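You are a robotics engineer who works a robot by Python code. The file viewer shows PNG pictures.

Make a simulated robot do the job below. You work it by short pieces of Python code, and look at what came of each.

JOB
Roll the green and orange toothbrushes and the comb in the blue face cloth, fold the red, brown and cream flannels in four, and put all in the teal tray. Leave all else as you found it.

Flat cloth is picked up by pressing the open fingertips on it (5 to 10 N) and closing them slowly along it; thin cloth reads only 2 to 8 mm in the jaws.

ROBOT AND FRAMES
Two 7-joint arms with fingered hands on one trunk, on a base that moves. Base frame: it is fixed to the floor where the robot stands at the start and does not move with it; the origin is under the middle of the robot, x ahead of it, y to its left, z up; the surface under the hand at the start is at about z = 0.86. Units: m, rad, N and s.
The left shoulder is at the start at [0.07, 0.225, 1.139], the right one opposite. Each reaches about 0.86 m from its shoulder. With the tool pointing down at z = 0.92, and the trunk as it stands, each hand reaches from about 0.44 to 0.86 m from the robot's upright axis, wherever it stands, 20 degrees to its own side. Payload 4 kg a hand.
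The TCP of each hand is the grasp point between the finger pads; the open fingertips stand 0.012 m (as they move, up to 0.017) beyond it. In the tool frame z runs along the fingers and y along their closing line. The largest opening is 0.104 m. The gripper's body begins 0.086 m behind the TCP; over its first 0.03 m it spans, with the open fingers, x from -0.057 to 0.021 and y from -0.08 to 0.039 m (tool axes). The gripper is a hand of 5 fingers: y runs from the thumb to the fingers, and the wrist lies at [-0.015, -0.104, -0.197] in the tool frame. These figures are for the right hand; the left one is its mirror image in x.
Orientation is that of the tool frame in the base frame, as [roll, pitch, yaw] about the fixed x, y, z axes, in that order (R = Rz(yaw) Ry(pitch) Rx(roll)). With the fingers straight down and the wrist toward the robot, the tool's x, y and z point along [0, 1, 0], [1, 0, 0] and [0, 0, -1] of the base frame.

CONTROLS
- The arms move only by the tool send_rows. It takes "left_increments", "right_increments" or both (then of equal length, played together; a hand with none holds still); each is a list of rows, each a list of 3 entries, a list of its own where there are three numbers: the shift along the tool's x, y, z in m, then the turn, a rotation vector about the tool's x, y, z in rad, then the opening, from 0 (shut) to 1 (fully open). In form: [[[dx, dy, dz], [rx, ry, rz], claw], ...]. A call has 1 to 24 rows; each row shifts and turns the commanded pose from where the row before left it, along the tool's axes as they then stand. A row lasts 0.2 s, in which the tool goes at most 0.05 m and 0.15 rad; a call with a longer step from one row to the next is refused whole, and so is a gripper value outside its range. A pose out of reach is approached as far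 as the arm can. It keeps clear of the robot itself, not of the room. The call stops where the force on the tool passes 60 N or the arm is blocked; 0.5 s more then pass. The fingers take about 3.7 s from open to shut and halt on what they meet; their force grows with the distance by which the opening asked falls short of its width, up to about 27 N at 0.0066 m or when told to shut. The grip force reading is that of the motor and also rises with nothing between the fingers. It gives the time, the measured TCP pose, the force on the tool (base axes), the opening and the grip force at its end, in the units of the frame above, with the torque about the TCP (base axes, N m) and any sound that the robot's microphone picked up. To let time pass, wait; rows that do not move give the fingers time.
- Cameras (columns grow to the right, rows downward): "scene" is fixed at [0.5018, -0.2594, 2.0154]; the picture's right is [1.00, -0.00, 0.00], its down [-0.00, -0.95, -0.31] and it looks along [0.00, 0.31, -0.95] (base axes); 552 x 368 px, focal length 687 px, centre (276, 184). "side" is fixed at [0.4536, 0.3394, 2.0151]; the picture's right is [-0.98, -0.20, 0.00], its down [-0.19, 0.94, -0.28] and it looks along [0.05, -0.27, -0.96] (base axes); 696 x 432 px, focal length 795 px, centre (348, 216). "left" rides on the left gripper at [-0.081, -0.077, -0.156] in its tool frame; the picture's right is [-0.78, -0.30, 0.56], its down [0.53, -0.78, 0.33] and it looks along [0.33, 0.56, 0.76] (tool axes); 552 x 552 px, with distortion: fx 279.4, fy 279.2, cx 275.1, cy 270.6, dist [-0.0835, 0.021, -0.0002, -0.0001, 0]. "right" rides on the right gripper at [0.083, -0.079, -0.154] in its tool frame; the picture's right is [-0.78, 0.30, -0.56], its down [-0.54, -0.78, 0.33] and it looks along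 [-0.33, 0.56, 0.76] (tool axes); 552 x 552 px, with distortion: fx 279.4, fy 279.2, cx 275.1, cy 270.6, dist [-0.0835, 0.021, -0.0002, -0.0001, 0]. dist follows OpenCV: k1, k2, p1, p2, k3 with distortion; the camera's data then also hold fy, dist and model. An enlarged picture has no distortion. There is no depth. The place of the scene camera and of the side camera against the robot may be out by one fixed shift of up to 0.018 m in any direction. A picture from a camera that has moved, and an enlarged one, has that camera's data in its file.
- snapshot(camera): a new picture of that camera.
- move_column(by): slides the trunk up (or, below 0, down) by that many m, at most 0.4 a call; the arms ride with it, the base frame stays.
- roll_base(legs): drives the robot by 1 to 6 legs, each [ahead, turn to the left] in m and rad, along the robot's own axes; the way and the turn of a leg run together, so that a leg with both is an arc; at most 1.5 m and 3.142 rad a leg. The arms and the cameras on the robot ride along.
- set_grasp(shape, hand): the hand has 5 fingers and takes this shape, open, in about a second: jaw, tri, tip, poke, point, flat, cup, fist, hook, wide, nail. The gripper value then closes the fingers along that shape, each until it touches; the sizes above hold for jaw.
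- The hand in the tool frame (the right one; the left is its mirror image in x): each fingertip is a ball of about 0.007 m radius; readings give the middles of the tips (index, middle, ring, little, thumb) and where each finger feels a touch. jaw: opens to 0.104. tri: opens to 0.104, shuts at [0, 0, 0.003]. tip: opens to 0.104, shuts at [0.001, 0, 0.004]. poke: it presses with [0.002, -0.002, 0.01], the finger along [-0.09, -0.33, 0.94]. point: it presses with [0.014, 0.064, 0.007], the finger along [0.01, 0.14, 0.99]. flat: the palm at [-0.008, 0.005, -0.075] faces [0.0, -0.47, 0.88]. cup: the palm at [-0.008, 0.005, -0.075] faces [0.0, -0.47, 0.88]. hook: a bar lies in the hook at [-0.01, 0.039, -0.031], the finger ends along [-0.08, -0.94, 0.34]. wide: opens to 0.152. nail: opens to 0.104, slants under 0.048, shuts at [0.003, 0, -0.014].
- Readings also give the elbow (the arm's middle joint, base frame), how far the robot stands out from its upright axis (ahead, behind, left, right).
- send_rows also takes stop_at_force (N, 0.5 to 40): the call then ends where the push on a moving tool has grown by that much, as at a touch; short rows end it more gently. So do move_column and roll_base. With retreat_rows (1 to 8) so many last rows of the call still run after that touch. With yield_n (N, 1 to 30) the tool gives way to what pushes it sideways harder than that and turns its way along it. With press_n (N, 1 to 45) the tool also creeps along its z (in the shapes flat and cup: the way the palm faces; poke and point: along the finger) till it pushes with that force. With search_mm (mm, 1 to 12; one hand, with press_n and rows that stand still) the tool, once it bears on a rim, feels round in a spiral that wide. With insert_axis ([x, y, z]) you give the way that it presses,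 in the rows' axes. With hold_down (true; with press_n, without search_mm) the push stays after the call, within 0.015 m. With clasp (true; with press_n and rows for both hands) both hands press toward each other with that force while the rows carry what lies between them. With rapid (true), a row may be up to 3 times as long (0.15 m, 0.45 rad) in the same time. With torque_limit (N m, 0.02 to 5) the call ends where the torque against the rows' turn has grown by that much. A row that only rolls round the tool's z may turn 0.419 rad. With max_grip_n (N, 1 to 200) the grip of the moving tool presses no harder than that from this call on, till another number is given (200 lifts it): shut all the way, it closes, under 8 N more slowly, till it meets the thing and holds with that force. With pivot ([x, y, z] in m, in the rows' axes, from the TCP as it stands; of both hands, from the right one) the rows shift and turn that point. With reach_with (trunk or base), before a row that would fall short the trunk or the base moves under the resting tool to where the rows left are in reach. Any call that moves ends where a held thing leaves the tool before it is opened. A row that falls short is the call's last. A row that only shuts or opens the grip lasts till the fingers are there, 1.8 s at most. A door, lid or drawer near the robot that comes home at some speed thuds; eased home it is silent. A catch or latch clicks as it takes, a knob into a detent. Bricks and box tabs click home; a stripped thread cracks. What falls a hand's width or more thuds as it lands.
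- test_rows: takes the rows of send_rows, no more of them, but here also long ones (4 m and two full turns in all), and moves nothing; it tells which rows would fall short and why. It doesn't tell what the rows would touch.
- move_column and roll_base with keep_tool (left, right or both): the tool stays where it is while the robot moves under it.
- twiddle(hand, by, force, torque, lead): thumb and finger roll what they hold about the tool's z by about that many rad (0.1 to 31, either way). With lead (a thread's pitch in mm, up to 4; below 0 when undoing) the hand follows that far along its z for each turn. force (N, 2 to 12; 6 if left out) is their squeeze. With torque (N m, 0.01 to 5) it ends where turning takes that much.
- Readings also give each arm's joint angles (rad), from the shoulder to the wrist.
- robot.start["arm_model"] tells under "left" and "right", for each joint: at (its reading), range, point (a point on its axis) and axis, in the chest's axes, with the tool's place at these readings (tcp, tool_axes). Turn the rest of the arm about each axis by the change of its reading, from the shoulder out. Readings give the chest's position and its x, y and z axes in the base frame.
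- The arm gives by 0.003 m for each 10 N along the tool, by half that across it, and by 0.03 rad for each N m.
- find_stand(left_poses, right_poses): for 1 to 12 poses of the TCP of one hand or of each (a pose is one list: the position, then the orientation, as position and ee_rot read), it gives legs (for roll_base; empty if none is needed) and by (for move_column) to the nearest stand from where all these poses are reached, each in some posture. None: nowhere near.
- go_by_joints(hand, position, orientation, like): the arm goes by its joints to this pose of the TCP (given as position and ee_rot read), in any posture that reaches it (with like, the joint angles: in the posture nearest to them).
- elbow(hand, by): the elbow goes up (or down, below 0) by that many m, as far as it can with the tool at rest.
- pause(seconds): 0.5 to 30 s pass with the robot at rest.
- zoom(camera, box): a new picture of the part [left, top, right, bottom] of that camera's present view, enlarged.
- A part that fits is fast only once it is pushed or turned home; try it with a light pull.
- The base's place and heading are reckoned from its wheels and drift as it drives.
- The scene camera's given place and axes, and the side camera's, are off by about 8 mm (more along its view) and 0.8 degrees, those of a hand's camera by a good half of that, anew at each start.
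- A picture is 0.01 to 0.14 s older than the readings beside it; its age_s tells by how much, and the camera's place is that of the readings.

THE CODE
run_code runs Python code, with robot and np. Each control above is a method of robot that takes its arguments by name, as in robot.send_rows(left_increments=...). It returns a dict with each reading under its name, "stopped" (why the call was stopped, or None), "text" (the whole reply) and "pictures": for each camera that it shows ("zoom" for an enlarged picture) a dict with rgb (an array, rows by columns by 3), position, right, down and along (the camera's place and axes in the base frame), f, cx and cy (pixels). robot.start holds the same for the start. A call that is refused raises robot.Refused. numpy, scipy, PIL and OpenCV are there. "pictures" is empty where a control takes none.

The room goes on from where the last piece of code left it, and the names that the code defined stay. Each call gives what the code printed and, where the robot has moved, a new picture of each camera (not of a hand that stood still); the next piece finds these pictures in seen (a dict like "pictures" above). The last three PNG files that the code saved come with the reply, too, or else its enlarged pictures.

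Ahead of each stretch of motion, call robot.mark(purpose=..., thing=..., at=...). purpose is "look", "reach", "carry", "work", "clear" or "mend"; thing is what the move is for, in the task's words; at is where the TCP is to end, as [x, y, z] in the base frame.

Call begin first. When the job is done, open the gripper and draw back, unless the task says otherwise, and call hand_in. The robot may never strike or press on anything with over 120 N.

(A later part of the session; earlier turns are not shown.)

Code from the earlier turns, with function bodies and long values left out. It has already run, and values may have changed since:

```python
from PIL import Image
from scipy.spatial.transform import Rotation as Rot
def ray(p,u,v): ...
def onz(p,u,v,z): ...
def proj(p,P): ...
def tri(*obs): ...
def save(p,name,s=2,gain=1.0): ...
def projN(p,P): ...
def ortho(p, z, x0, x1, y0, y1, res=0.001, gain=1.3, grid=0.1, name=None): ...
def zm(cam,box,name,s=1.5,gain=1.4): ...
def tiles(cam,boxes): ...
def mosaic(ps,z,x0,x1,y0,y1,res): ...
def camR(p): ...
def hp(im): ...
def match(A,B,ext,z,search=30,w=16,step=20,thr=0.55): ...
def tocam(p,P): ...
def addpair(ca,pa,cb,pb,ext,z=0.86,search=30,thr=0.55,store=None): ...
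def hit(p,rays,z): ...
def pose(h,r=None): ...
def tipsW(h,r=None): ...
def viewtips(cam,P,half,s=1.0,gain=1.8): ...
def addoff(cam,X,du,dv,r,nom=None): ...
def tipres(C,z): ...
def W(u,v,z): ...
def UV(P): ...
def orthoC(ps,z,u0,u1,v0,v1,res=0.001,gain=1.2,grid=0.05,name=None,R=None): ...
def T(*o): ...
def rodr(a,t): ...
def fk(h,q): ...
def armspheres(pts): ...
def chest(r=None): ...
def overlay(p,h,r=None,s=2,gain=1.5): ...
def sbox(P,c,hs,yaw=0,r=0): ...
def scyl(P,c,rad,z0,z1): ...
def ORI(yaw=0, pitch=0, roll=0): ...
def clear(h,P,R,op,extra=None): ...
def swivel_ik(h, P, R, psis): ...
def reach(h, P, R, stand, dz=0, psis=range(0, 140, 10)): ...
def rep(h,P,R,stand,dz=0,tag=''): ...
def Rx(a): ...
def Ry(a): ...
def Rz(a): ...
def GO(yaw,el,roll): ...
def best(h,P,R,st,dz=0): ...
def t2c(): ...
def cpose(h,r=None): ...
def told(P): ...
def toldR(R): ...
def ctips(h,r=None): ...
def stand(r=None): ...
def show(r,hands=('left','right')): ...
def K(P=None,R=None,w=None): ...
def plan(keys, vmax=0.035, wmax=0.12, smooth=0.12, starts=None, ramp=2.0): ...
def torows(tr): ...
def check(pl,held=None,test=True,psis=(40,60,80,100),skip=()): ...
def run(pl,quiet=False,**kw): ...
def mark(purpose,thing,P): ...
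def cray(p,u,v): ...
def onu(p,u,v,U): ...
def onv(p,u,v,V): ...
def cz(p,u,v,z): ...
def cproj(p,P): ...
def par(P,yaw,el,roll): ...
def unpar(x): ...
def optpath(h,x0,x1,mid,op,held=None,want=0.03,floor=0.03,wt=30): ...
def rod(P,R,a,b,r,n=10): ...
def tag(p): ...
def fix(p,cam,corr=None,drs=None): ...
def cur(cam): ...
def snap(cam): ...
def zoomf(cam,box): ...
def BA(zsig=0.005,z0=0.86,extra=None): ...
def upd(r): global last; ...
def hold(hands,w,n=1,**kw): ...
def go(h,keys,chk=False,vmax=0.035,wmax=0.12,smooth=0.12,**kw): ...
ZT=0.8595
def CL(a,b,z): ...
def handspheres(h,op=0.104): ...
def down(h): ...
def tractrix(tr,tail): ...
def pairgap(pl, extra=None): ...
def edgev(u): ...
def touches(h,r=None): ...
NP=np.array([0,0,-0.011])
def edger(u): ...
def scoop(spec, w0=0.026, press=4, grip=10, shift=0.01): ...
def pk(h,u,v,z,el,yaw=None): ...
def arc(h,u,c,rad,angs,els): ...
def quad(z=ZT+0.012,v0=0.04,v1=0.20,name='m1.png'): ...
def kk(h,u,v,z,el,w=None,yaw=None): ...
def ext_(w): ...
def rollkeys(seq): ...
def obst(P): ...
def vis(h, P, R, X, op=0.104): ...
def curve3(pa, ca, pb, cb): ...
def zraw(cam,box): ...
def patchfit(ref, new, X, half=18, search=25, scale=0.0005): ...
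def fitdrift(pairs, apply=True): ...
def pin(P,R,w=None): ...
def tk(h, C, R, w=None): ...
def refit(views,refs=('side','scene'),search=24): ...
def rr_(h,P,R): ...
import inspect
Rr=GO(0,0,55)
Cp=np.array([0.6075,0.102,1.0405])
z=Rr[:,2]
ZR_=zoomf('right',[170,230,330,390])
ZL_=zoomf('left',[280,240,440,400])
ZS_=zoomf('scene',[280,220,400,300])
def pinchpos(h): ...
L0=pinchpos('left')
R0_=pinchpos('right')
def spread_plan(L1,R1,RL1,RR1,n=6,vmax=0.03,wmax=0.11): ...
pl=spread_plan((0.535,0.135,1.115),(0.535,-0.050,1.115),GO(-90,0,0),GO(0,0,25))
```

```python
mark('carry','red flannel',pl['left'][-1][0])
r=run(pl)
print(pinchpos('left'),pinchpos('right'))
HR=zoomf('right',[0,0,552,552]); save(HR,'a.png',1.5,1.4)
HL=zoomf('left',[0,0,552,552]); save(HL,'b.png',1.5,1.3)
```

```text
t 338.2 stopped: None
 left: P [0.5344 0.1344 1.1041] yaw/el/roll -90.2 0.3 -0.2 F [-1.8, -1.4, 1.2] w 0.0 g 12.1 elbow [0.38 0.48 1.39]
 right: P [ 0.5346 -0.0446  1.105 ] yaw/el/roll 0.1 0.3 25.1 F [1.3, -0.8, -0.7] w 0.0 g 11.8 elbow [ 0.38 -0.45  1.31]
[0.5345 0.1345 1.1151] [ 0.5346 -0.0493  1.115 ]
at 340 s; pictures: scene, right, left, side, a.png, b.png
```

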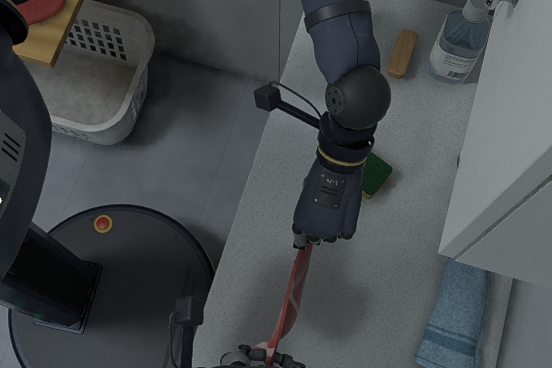

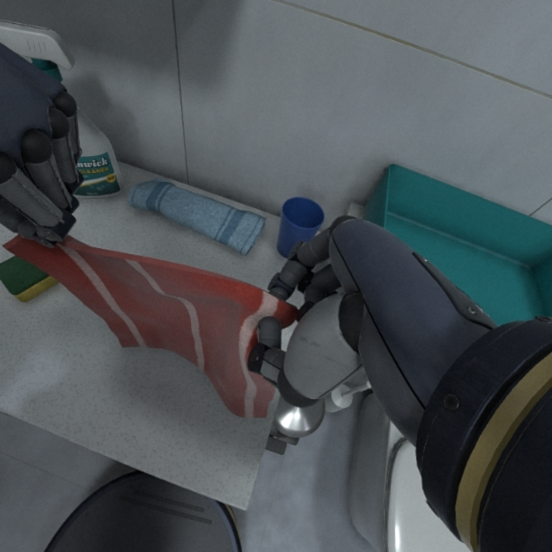

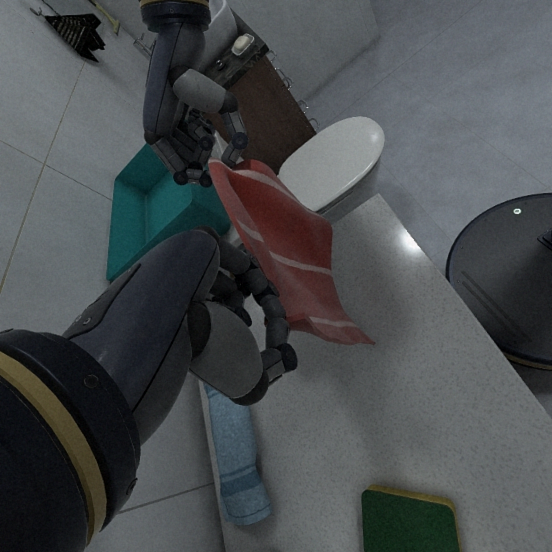

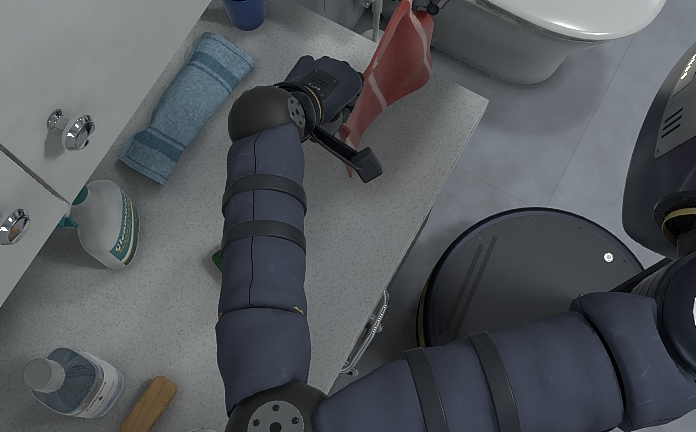

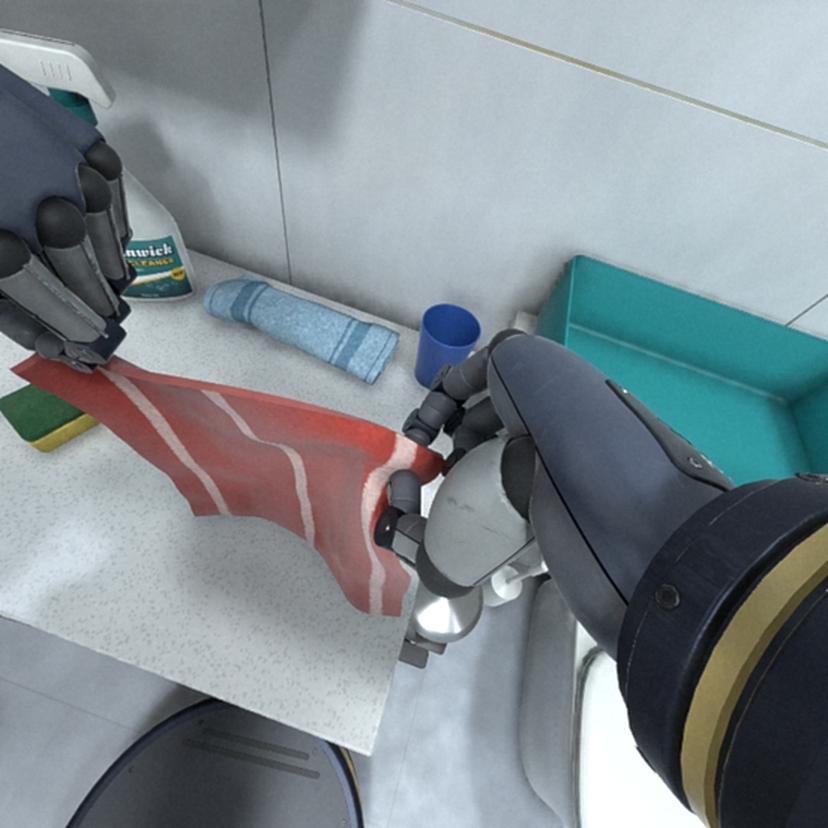

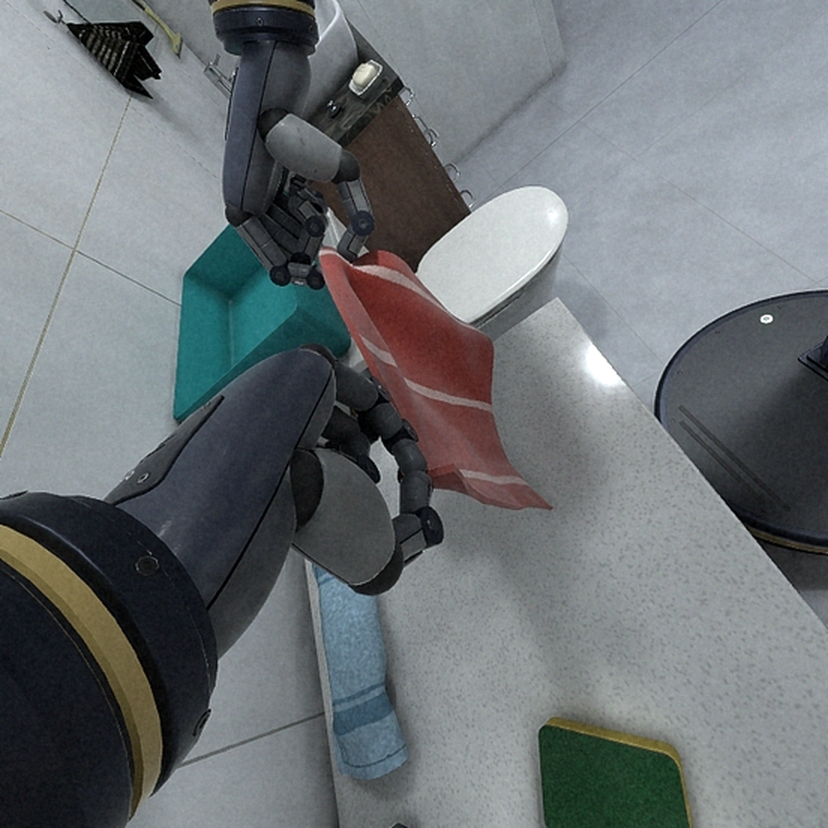

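```python
ZR_=zoomf('right',[0,180,320,500]); save(ZR_,'a.png',1.6,1.4)
ZL_=zoomf('left',[170,130,410,370]); save(ZL_,'b.png',1.6,1.4)
ZD_=zoomf('side',[310,0,490,190]); save(ZD_,'c.png',1.6,1.2)
print(ZR_['rgb'].shape,ZL_['rgb'].shape,ZD_['rgb'].shape); print(ctips('left'),ctips('right'))
```

```text
(552, 552, 3) (552, 552, 3) (432, 696, 3)
[[0.5296 0.1316 1.1168]
 [0.5428 0.1363 1.1641]
 [0.5599 0.1387 1.1697]
 [0.5716 0.1404 1.1741]
 [0.5306 0.1438 1.1178]] [[ 0.5388 -0.0458  1.1189]
 [ 0.5316 -0.0778  1.1551]
 [ 0.5311 -0.0957  1.1541]
 [ 0.5291 -0.1075  1.1531]
 [ 0.524  -0.049   1.1204]]
at 346 s; pictures: a.png, b.png, c.png
```

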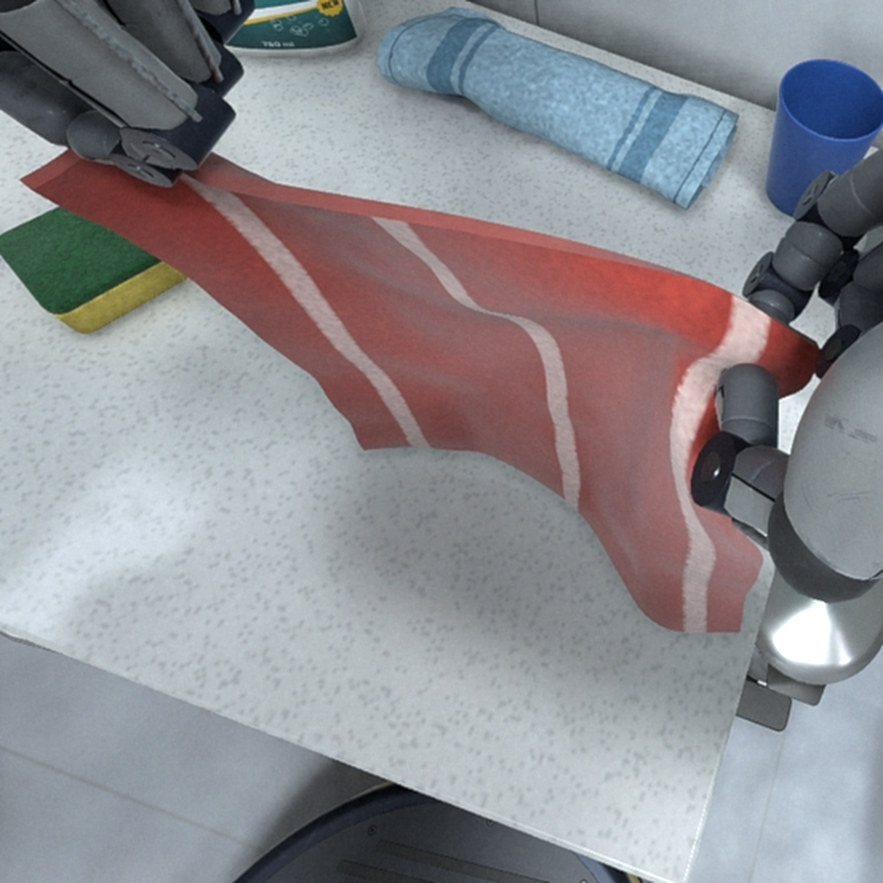

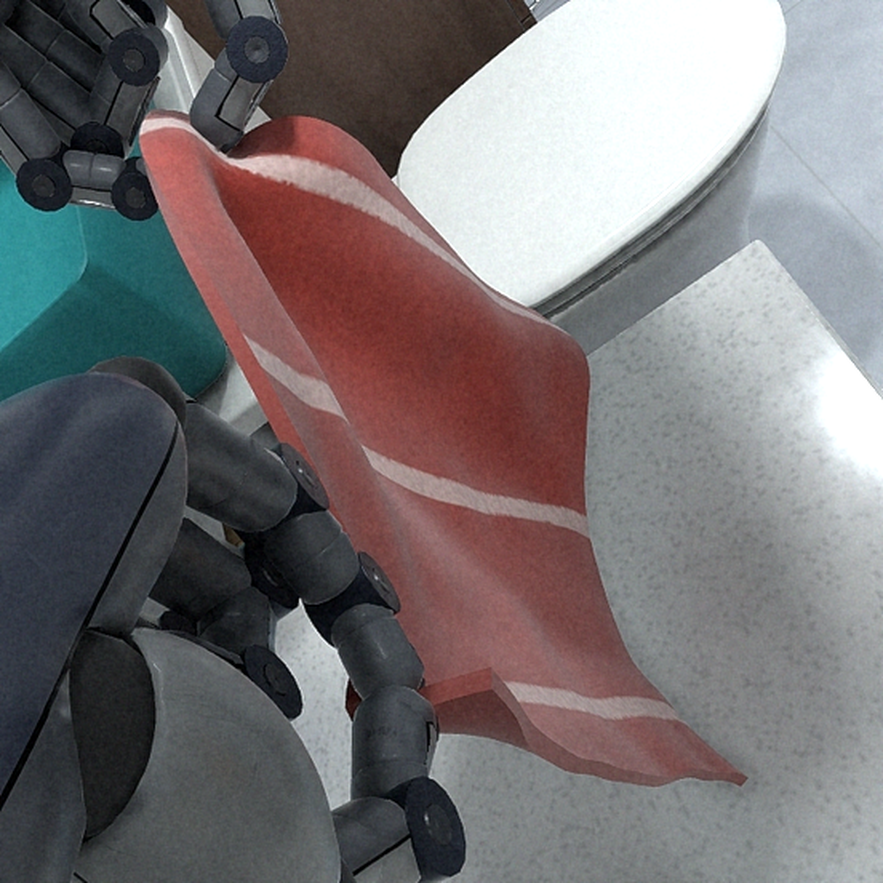

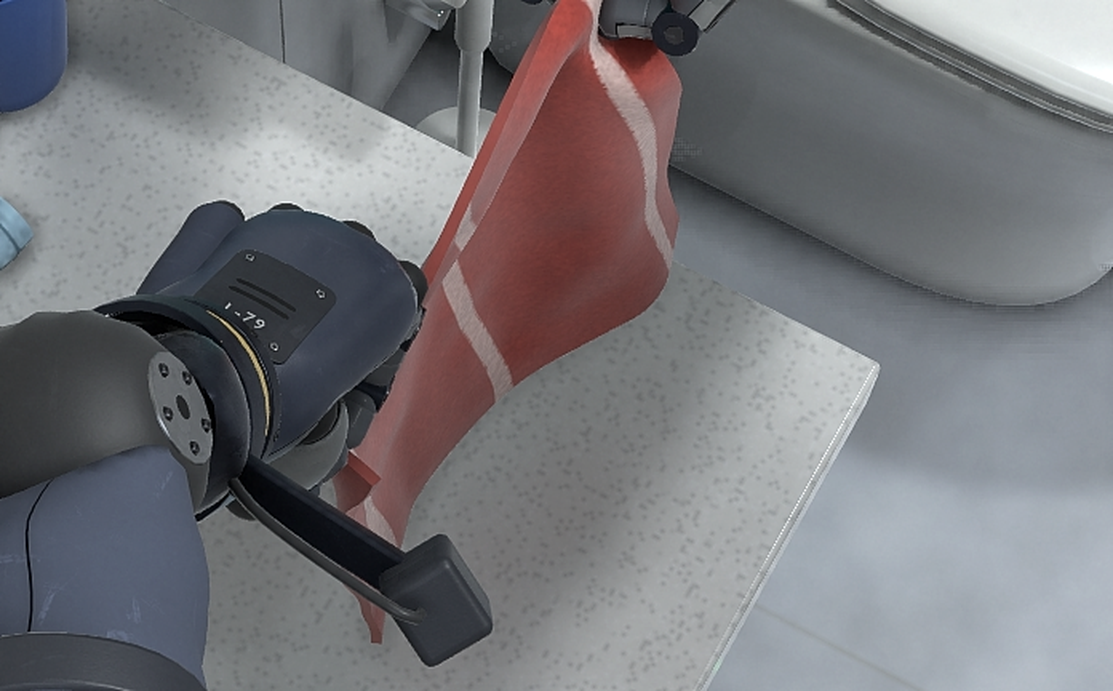

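```python
s=1.6
print('D',T((ZR_,363/s,448/s),(ZL_,745/s,782/s),(ZD_,377/s,643/s)))
print('s1',T((ZR_,418/s,447/s),(ZL_,680/s,715/s)))
print('s2',T((ZR_,572/s,508/s),(ZL_,587/s,528/s),(ZD_,503/s,393/s)))
print('s3',T((ZR_,693/s,632/s),(ZD_,668/s,262/s)))
print('A',T((ZR_,22/s,181/s),(ZL_,490/s,670/s),(ZD_,378/s,482/s)))
print('top s2',T((ZR_,390/s,219/s),(ZL_,247/s,340/s),(ZD_,468/s,215/s)))
for zc in (0.885,0.89,0.9):
    o,d=cray(ZR_,741/s,632/s); print(o+d*(zc-o[2])/d[2])
```

```text
D (array([0.5222, 0.1236, 0.8883]), [0.0001, 0.0012, 0.0012])
s1 (array([0.5295, 0.0948, 0.899 ]), [0.0004, 0.0004])
s2 (array([0.5273, 0.0085, 0.9058]), [0.0003, 0.0009, 0.0012])
s3 (array([ 0.4926, -0.0662,  0.9301]), [0.0006, 0.0006])
A (array([0.5131, 0.1407, 1.1134]), [0.0009, 0.0009, 0.0001])
top s2 (array([0.5309, 0.0477, 1.1298]), [0.0004, 0.0004, 0.0005])
[ 0.5042 -0.092   0.885 ]
[ 0.5036 -0.0914  0.89  ]
[ 0.5024 -0.0902  0.9   ]
at 346 s; pictures: none, as the robot has not moved
```

```python
for P in [(0.535,-0.04,1.075),(0.46,-0.04,1.0),(0.40,-0.04,0.96),(0.46,-0.04,0.95),(0.525,-0.04,0.872)]:
    print(P,[ (rl,max([x[1] for x in rr_('right',P,GO(0,el,rl))] or [-1])) for rl,el in [(0,0),(5,0),(0,-10),(0,10)]])
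print(vis('right',np.array([0.525,-0.04,0.872]),GO(0,-12,0),np.array([[0.535,-0.06,0.865],[0.535,0.0,0.865],[0.535,0.14,0.865]]),0.0))
print(vis('left',np.array([0.525,0.14,0.872]),GO(-90,10,0),np.array([[0.535,-0.06,0.865],[0.535,0.0,0.865],[0.535,0.14,0.865]]),0.0))
```

```text
(0.535, -0.04, 1.075) [(0, 0.27), (5, 0.25), (0, 0.36), (0, 0.22)]
(0.46, -0.04, 1.0) [(0, 0.23), (5, 0.21), (0, 0.28), (0, 0.23)]
(0.4, -0.04, 0.96) [(0, 0.24), (5, 0.21), (0, 0.25), (0, 0.26)]
(0.46, -0.04, 0.95) [(0, 0.36), (5, 0.34), (0, 0.4), (0, 0.37)]
(0.525, -0.04, 0.872) [(0, 0.73), (5, 0.71), (0, 0.77), (0, 0.73)]
[(300, 326, 0.002), (232, 282, 0.033), (0, 133, 0.033)]
[(239, 191, 0.021), (246, 220, 0.014), (271, 335, -0.003)]
at 346 s; pictures: none, as the robot has not moved
```

```python
pl=plan({'left':[pin((0.555,0.138,1.102),GO(-90,0,0))],'right':[pin((0.555,-0.046,1.092),GO(0,0,0))]},vmax=0.015,wmax=0.08)
check(pl,test=False)
mark('work','red flannel',pl['left'][-1][0])
r=run(pl)
ZR_=zoomf('right',[20,160,360,500]); save(ZR_,'a.png',1.6,1.4)
ZL_=zoomf('left',[170,130,410,370]); save(ZL_,'b.png',1.6,1.4)
ZD_=zoomf('side',[290,0,470,190]); save(ZD_,'c.png',1.6,1.2)
```

```text
left 8 rows; hand {} low 0.2375 arm {} joint margin 0.67
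right 8 rows; hand {} low 0.2275 arm {} joint margin 0.16
t 347.9 stopped: None
 left: P [0.555  0.1387 1.0912] yaw/el/roll -90.1 0.1 0.2 F [-2.4, -0.7, 1.4] w 0.0 g 11.7 elbow [0.38 0.48 1.38]
 right: P [ 0.555  -0.0467  1.0813] yaw/el/roll 0.1 0.0 -0.4 F [0.1, -0.1, 0.5] w 0.0 g 12.5 elbow [ 0.45 -0.37  1.31]
at 351 s; pictures: scene, right, left, side, a.png, b.png, c.png
```

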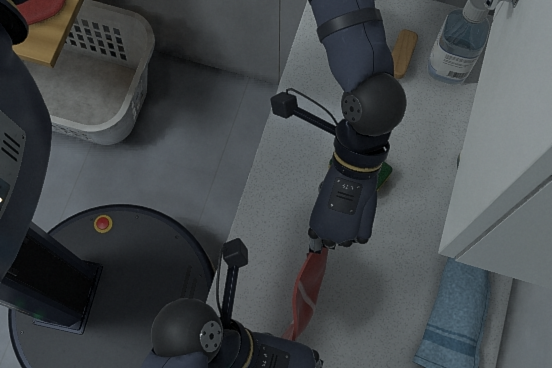

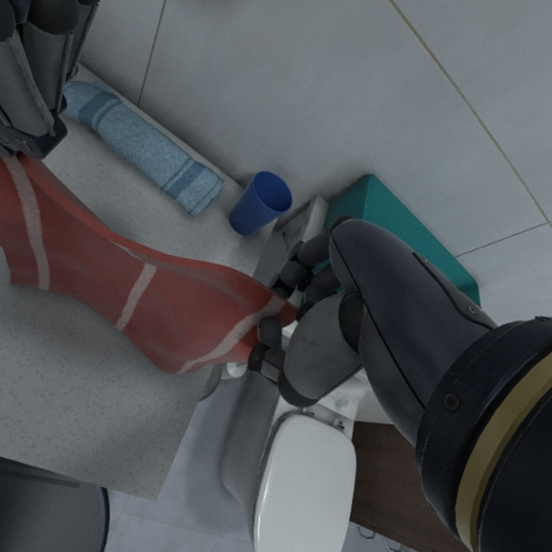

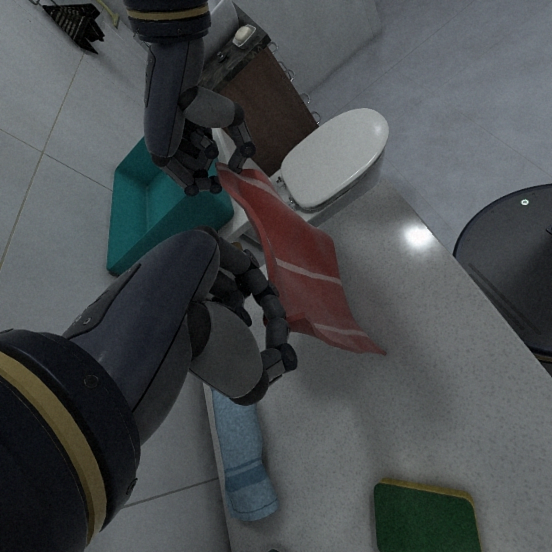

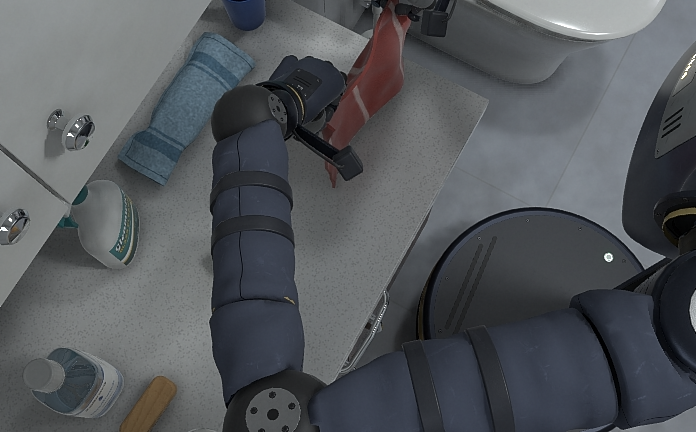

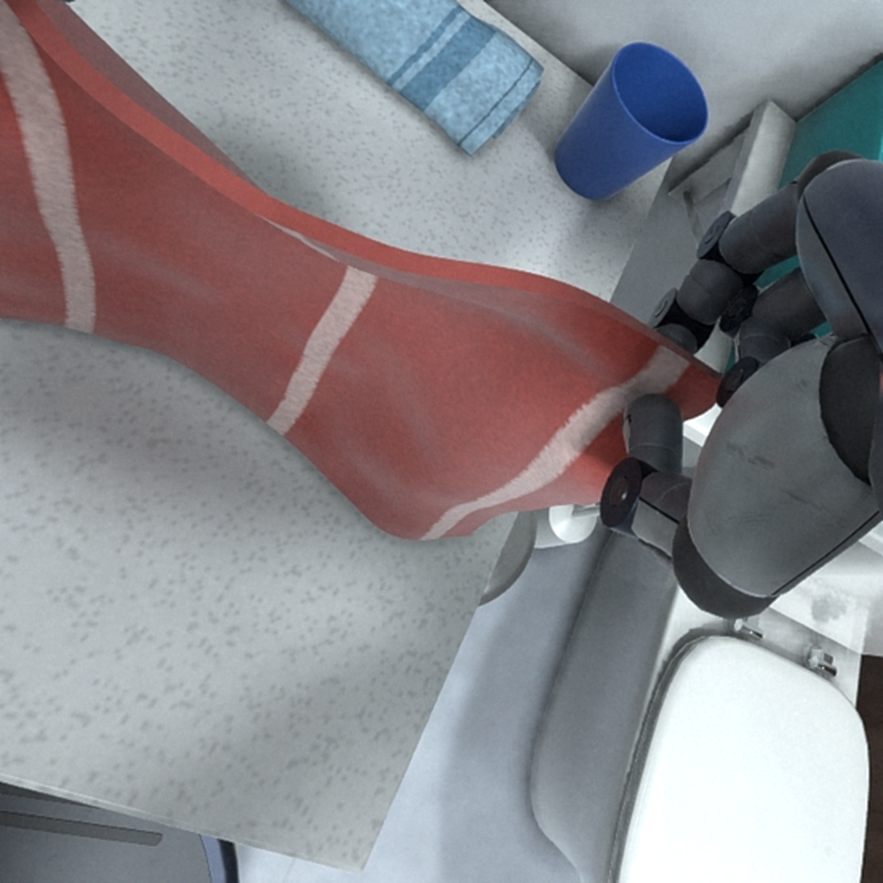

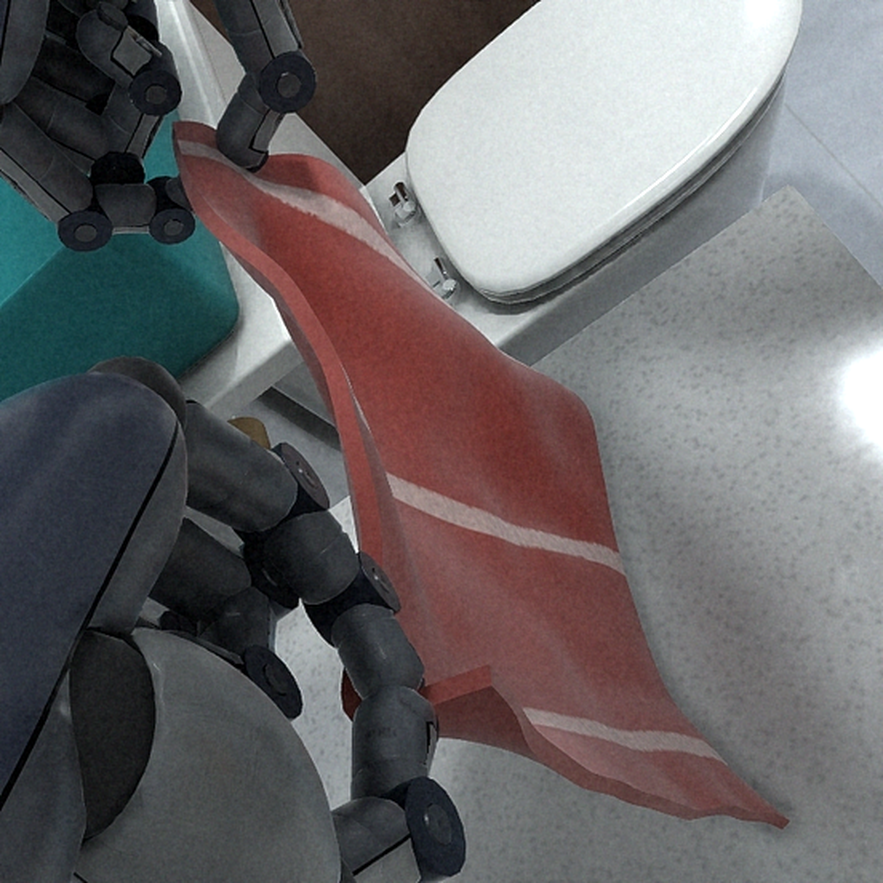

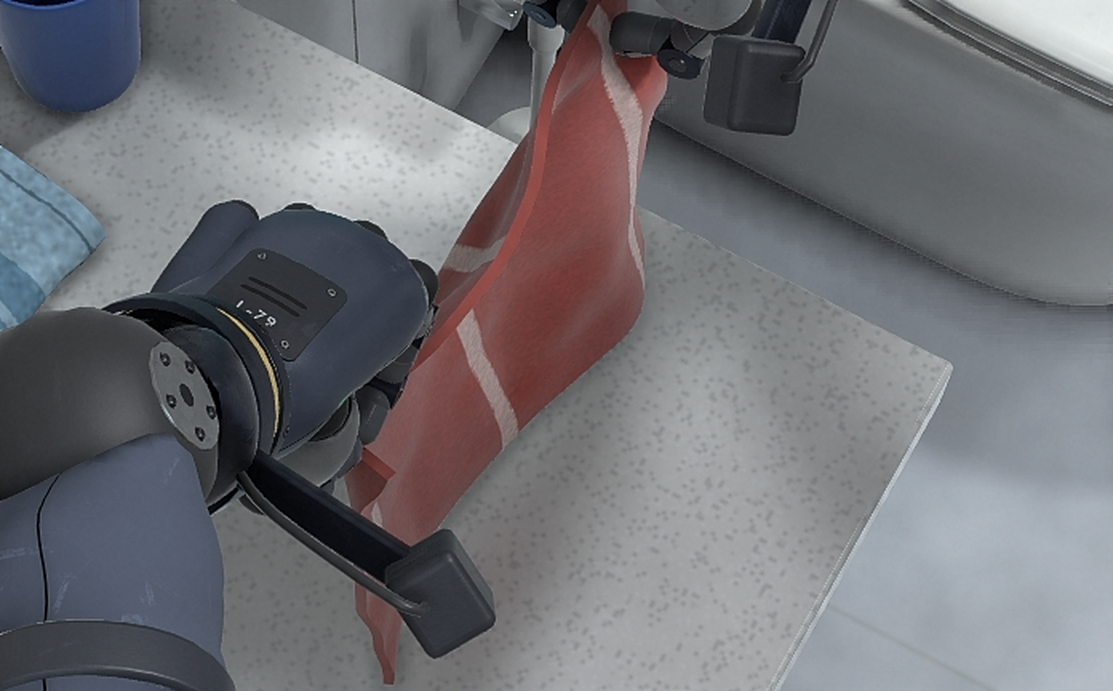

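```python
print('D',T((ZL_,787/s,824/s),(ZD_,389/s,684/s)))
print('s1',T((ZR_,80/s,331/s),(ZL_,718/s,753/s)))
print('s2',T((ZR_,277/s,428/s),(ZL_,621/s,565/s),(ZD_,510/s,442/s)))
print('s3',T((ZR_,430/s,539/s),(ZD_,642/s,282/s)))
print('A',T((ZL_,487/s,667/s),(ZD_,393/s,472/s)))
print('top s2',T((ZR_,265/s,216/s),(ZL_,350/s,400/s),(ZD_,500/s,255/s)))
print('top s3',T((ZR_,675/s,352/s),(ZL_,180/s,148/s),(ZD_,597/s,10/s)))
```

```text
D (array([0.5355, 0.1504, 0.8889]), [0.0004, 0.0004])
s1 (array([0.5461, 0.1174, 0.883 ]), [0.0002, 0.0002])
s2 (array([0.5459, 0.0307, 0.8809]), [0.0, 0.0001, 0.0001])
s3 (array([ 0.5292, -0.055 ,  0.8943]), [0.0011, 0.0011])
A (array([0.5361, 0.1401, 1.093 ]), [0.0002, 0.0002])
top s2 (array([0.5441, 0.0555, 1.0896]), [0.0023, 0.0034, 0.005])
top s3 (array([ 0.5563, -0.0371,  1.1121]), [0.0012, 0.0006, 0.0016])
at 351 s; pictures: none, as the robot has not moved
```

```python
path=[(0.572,1.082),(0.540,1.060),(0.482,1.017),(0.432,0.978)]
kl=[pin((u,0.139,z),GO(-90,0,0)) for u,z in path]
kr=[pin((u-0.003,-0.049,z-0.012),GO(0,e,0)) for (u,z),e in zip(path,(0,3,5,0))]
pl=plan({'left':kl,'right':kr},vmax=0.018,wmax=0.08,smooth=0.1)
check(pl); pairgap(pl)
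mark('work','red flannel',pl['left'][-1][0])
r=run(pl)
ZR_=zoomf('right',[0,60,360,420]); save(ZR_,'a.png',1.6,1.4)
ZL_=zoomf('left',[120,130,400,410]); save(ZL_,'b.png',1.6,1.4)
ZS_=zoomf('scene',[220,215,400,368]); save(ZS_,'c.png',1.6,1.2)
```

```text
left 14 rows; hand {} low 0.1135 arm {} joint margin 0.53
right 14 rows; hand {} low 0.1015 arm {} joint margin 0.26
  test: every row is in reach
left fingertips at the last pose, as now bent (base frame): [[0.449, -0.001, 0.981], [0.463, 0.0, 1.027], [0.48, -0.003, 1.034], [0.492, -0.005, 1.038], [0.455, 0.01, 0.982]]
right fingertips at the last pose, as now bent (base frame): [[0.4, -0.173, 0.968], [0.389, -0.184, 1.014], [0.383, -0.199, 1.021], [0.378, -0.21, 1.025], [0.385, -0.17, 0.971]]
hand gap 0.092 at row 0
t 358.1 stopped: None
 left: P [0.4314 0.1389 0.9679] yaw/el/roll -89.9 -0.3 -0.4 F [-0.4, -1.4, 2.6] w 0.0 g 11.5 elbow [0.36 0.49 1.34]
 right: P [ 0.4284 -0.0476  0.9546] yaw/el/roll -0.2 -0.3 0.2 F [1.8, 0.3, 0.8] w 0.0 g 12.0 elbow [ 0.41 -0.35  1.22]
at 361 s; pictures: scene, right, left, side, a.png, b.png, c.png
```

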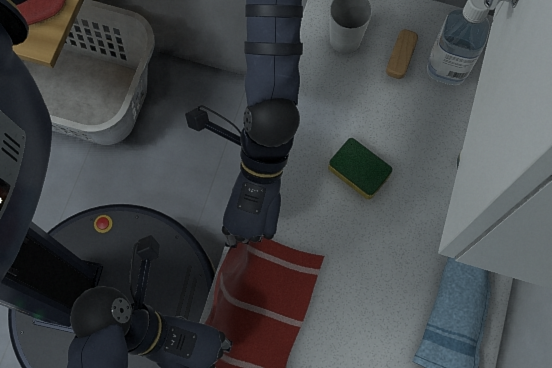

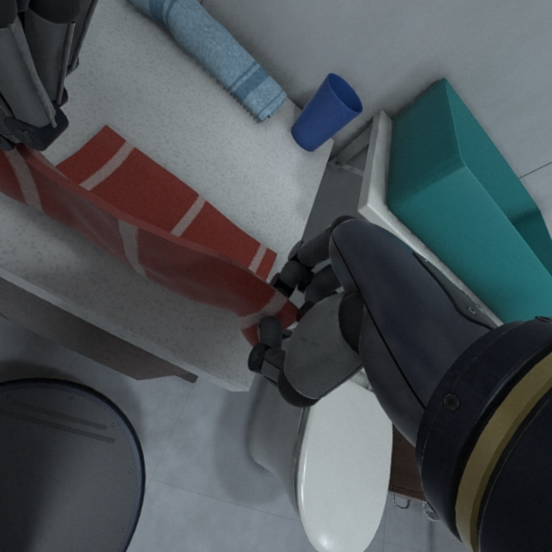

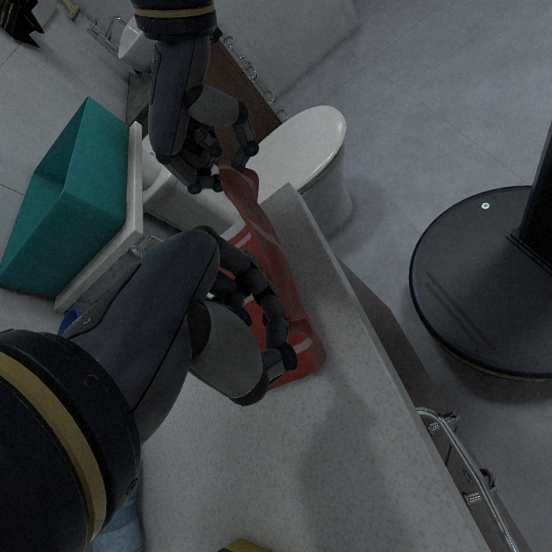

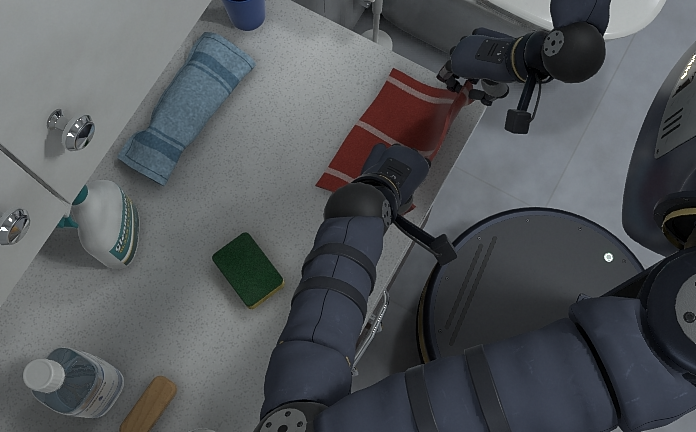

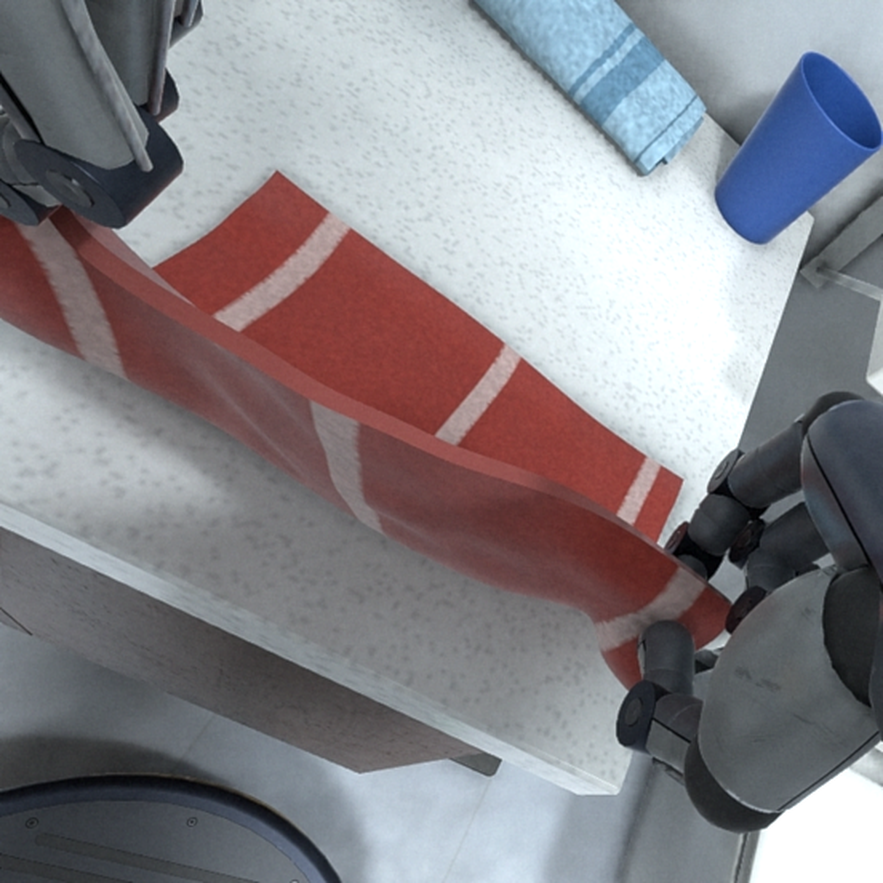

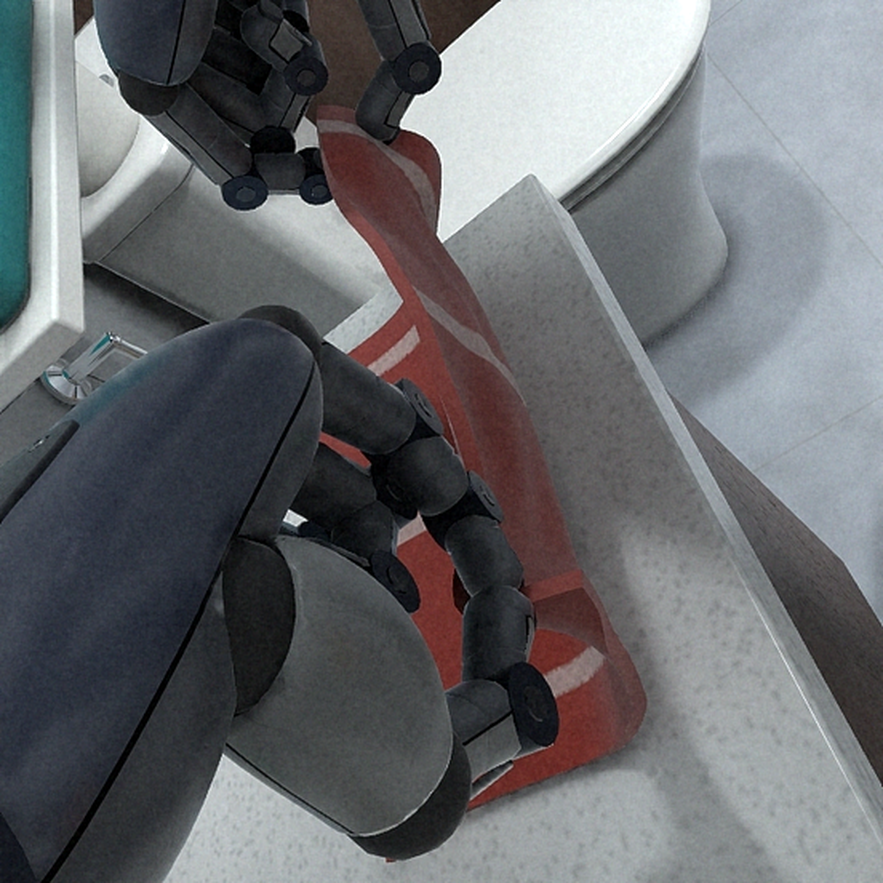

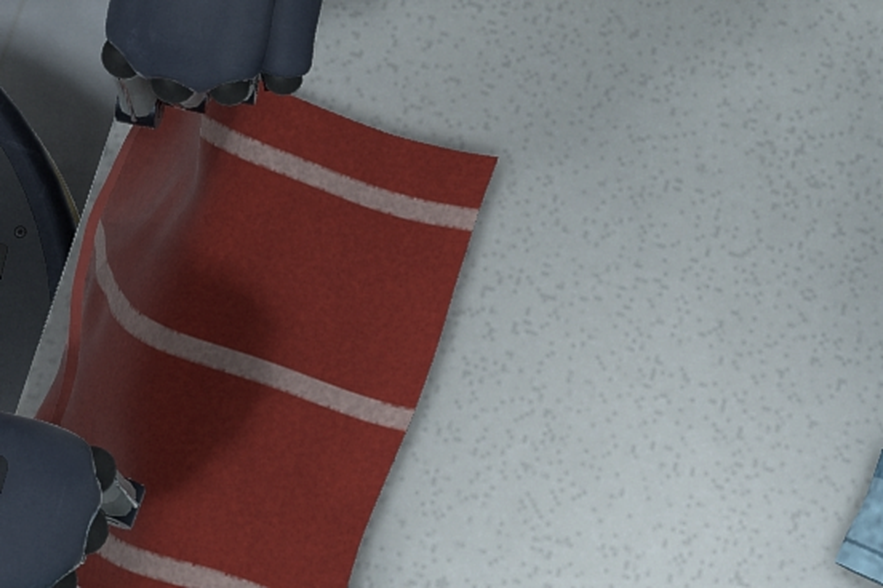

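```python
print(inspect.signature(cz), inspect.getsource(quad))
for nm,(x,y) in dict(D=(277,171),s1=(341,220),s2=(514,351),s3=(655,461),C=(683,480)).items(): print(nm,cz(ZR_,x/s,y/s,ZT+0.004))
for nm,(x,y) in dict(D=(497,157),s1=(476,220),s2=(410,421)).items(): print(nm,cz(ZS_,x/s,y/s,ZT+0.004))
ZD_=zoomf('side',[290,40,490,230])
im=np.hstack([orthoC(p,ZT+0.004,0.38,0.62,-0.12,0.22,0.0007,1.3,0.05) for p in (ZR_,ZD_,ZS_)]); Image.fromarray(im).save('a.png')
print('A',ctips('left')[[0,4]],ctips('right')[[0,4]])
```

```text
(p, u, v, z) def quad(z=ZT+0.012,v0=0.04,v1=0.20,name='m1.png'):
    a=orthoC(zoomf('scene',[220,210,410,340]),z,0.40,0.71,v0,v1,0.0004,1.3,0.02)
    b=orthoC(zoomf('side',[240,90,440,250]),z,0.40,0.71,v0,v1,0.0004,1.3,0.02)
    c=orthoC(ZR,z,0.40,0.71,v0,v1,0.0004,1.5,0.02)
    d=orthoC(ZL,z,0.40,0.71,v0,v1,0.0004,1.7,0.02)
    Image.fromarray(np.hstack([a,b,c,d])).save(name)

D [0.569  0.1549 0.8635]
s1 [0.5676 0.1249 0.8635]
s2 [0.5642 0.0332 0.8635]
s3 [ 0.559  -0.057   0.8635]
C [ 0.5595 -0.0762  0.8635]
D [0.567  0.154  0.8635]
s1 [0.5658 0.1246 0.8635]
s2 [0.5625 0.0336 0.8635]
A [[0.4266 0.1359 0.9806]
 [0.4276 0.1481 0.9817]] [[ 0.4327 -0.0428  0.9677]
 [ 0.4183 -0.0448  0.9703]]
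at 365 s; pictures: a.png
```

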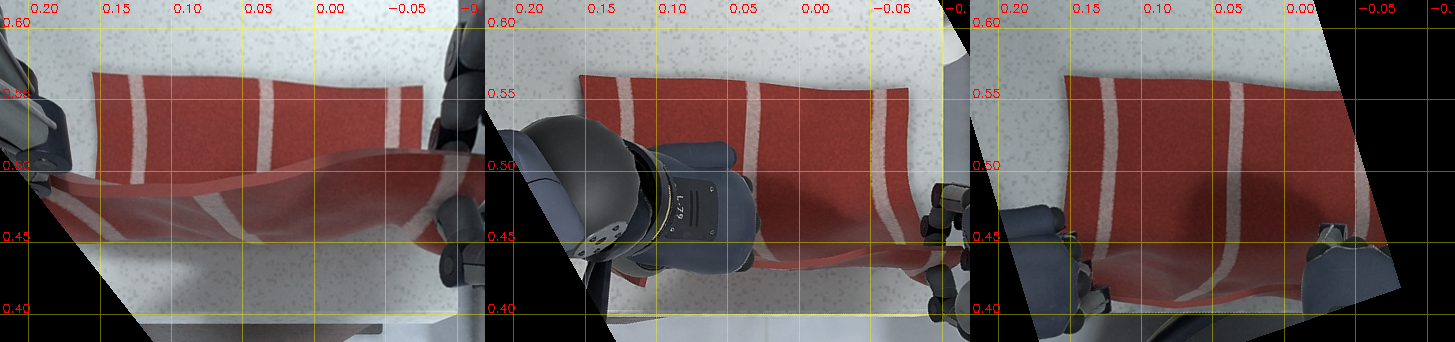

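```python
for yaw,el,rl in [(-90,10,-25),(-105,10,-25),(-115,10,-25),(-115,15,-15),(-125,15,-20),(-105,15,-35)]:
    R=GO(yaw,el,rl); P=pin((0.555,0.132,0.885),R)[0]
    d,lo=clear('left',P,R,0.026,None)
    print((yaw,el,rl),rr_('left',P,R),round(lo,4),{k:round(v,3) for k,v in d.items() if v<0.04})
for yaw,el,rl in [(0,-15,0),(0,-25,0),(0,-30,0)]:
    R=GO(yaw,el,rl); P=pin((0.54,-0.067,0.885),R)[0]
    d,lo=clear('right',P,R,0.026,None)
    print((yaw,el,rl),rr_('right',P,R),round(lo,4),{k:round(v,3) for k,v in d.items() if v<0.04})
```

```text
(-90, 10, -25) [(20, 0.4), (40, 0.49), (60, 0.49), (80, 0.49), (100, 0.36)] 0.0177 {}
(-105, 10, -25) [] 0.0177 {}
(-115, 10, -25) [] 0.0177 {}
(-115, 15, -15) [] 0.0143 {}
(-125, 15, -20) [] 0.0141 {}
(-105, 15, -35) [] 0.0131 {}
(0, -15, 0) [(20, 0.64), (40, 0.67), (60, 0.74), (80, 0.8), (100, 0.57), (120, 0.21)] 0.0152 {'shelf': 0.014}
(0, -25, 0) [(20, 0.51), (40, 0.57), (60, 0.69), (80, 0.84), (100, 0.61), (120, 0.25)] 0.0094 {'shelf': 0.007, 'tray': 0.039}
(0, -30, 0) [(20, 0.44), (40, 0.52), (60, 0.65), (80, 0.82), (100, 0.63), (120, 0.27)] 0.0062 {'shelf': 0.003, 'tray': 0.037}
at 365 s; pictures: none, as the robot has not moved
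```

```python
for yaw,el,rl in [(10,-22,-5),(15,-22,-8),(15,-22,0),(20,-22,-5),(0,-22,-10)]:
    R=GO(yaw,el,rl)
    o=[]
    for u in (0.535,0.565):
        P=pin((u,-0.067,0.885),R)[0]; d,lo=clear('right',P,R,0.026,None); o.append((round(lo,4),{k:round(v,3) for k,v in d.items() if v<0.04}))
    print((yaw,el,rl),max(x[1] for x in rr_('right',P,R)),o)
```

```text
(10, -22, -5) 0.84 [(0.0112, {'shelf': 0.019}), (0.0112, {'shelf': 0.01, 'tray': 0.037})]
(15, -22, -8) 0.83 [(0.0111, {'shelf': 0.025}), (0.0111, {'shelf': 0.018})]
(15, -22, 0) 0.94 [(0.0113, {'shelf': 0.016}), (0.0113, {'shelf': 0.007, 'tray': 0.035})]
(20, -22, -5) 0.89 [(0.0112, {'shelf': 0.025}), (0.0112, {'shelf': 0.018})]
(0, -22, -10) 0.72 [(0.011, {'shelf': 0.018}), (0.011, {'shelf': 0.008, 'tray': 0.036})]
at 365 s; pictures: none, as the robot has not moved
```

```python
kl=[pin((0.475,0.137,0.962),GO(-90,3,-8)),pin((0.52,0.134,0.932),GO(-90,7,-18)),pin((0.549,0.131,0.892),GO(-90,10,-25))]
kr=[pin((0.468,-0.055,0.952),GO(4,-8,-2)),pin((0.508,-0.061,0.925),GO(10,-16,-5)),pin((0.531,-0.066,0.891),GO(14,-22,-7))]
pl=plan({'left':kl,'right':kr},vmax=0.016,wmax=0.08,smooth=0.1)
check(pl); pairgap(pl)
mark('work','red flannel',pl['left'][-1][0])
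r=run(pl,stop_at_force=None) if False else run(pl)
ZR_=zoomf('right',[0,100,380,480]); save(ZR_,'a.png',1.6,1.4)
ZL_=zoomf('left',[150,130,450,430]); save(ZL_,'b.png',1.6,1.4)
ZS_=zoomf('scene',[220,215,400,368]); ZD_=zoomf('side',[290,40,490,230])
im=np.hstack([orthoC(p,ZT+0.012,0.40,0.62,-0.12,0.20,0.0006,1.3,0.05) for p in (ZD_,ZS_)]); Image.fromarray(im).save('c.png')
```

```text
left 12 rows; hand {} low 0.0263 arm {} joint margin 0.53
right 12 rows; hand {'shelf': (0.026, 12)} low 0.0229 arm {} joint margin 0.28
  test: every row is in reach
left fingertips at the last pose, as now bent (base frame): [[0.561, -0.044, 0.897], [0.594, -0.042, 0.932], [0.612, -0.046, 0.931], [0.624, -0.048, 0.929], [0.566, -0.033, 0.895]]
right fingertips at the last pose, as now bent (base frame): [[0.492, -0.22, 0.892], [0.502, -0.229, 0.938], [0.504, -0.244, 0.947], [0.503, -0.256, 0.953], [0.479, -0.221, 0.9]]
hand gap 0.094 at row 0
t 370.7 stopped: None
 left: P [0.5443 0.129  0.8823] yaw/el/roll -89.8 10.1 -24.9 F [-0.7, -0.8, 1.8] w 0.0 g 11.7 elbow [0.4  0.34 1.22]
 right: P [ 0.5275 -0.0683  0.8815] yaw/el/roll 13.9 -21.8 -7.0 F [0.4, 0.2, 0.5] w 0.0 g 12.1 elbow [ 0.45 -0.33  1.26]
at 371 s; pictures: scene, right, left, side, a.png, b.png, c.png
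```

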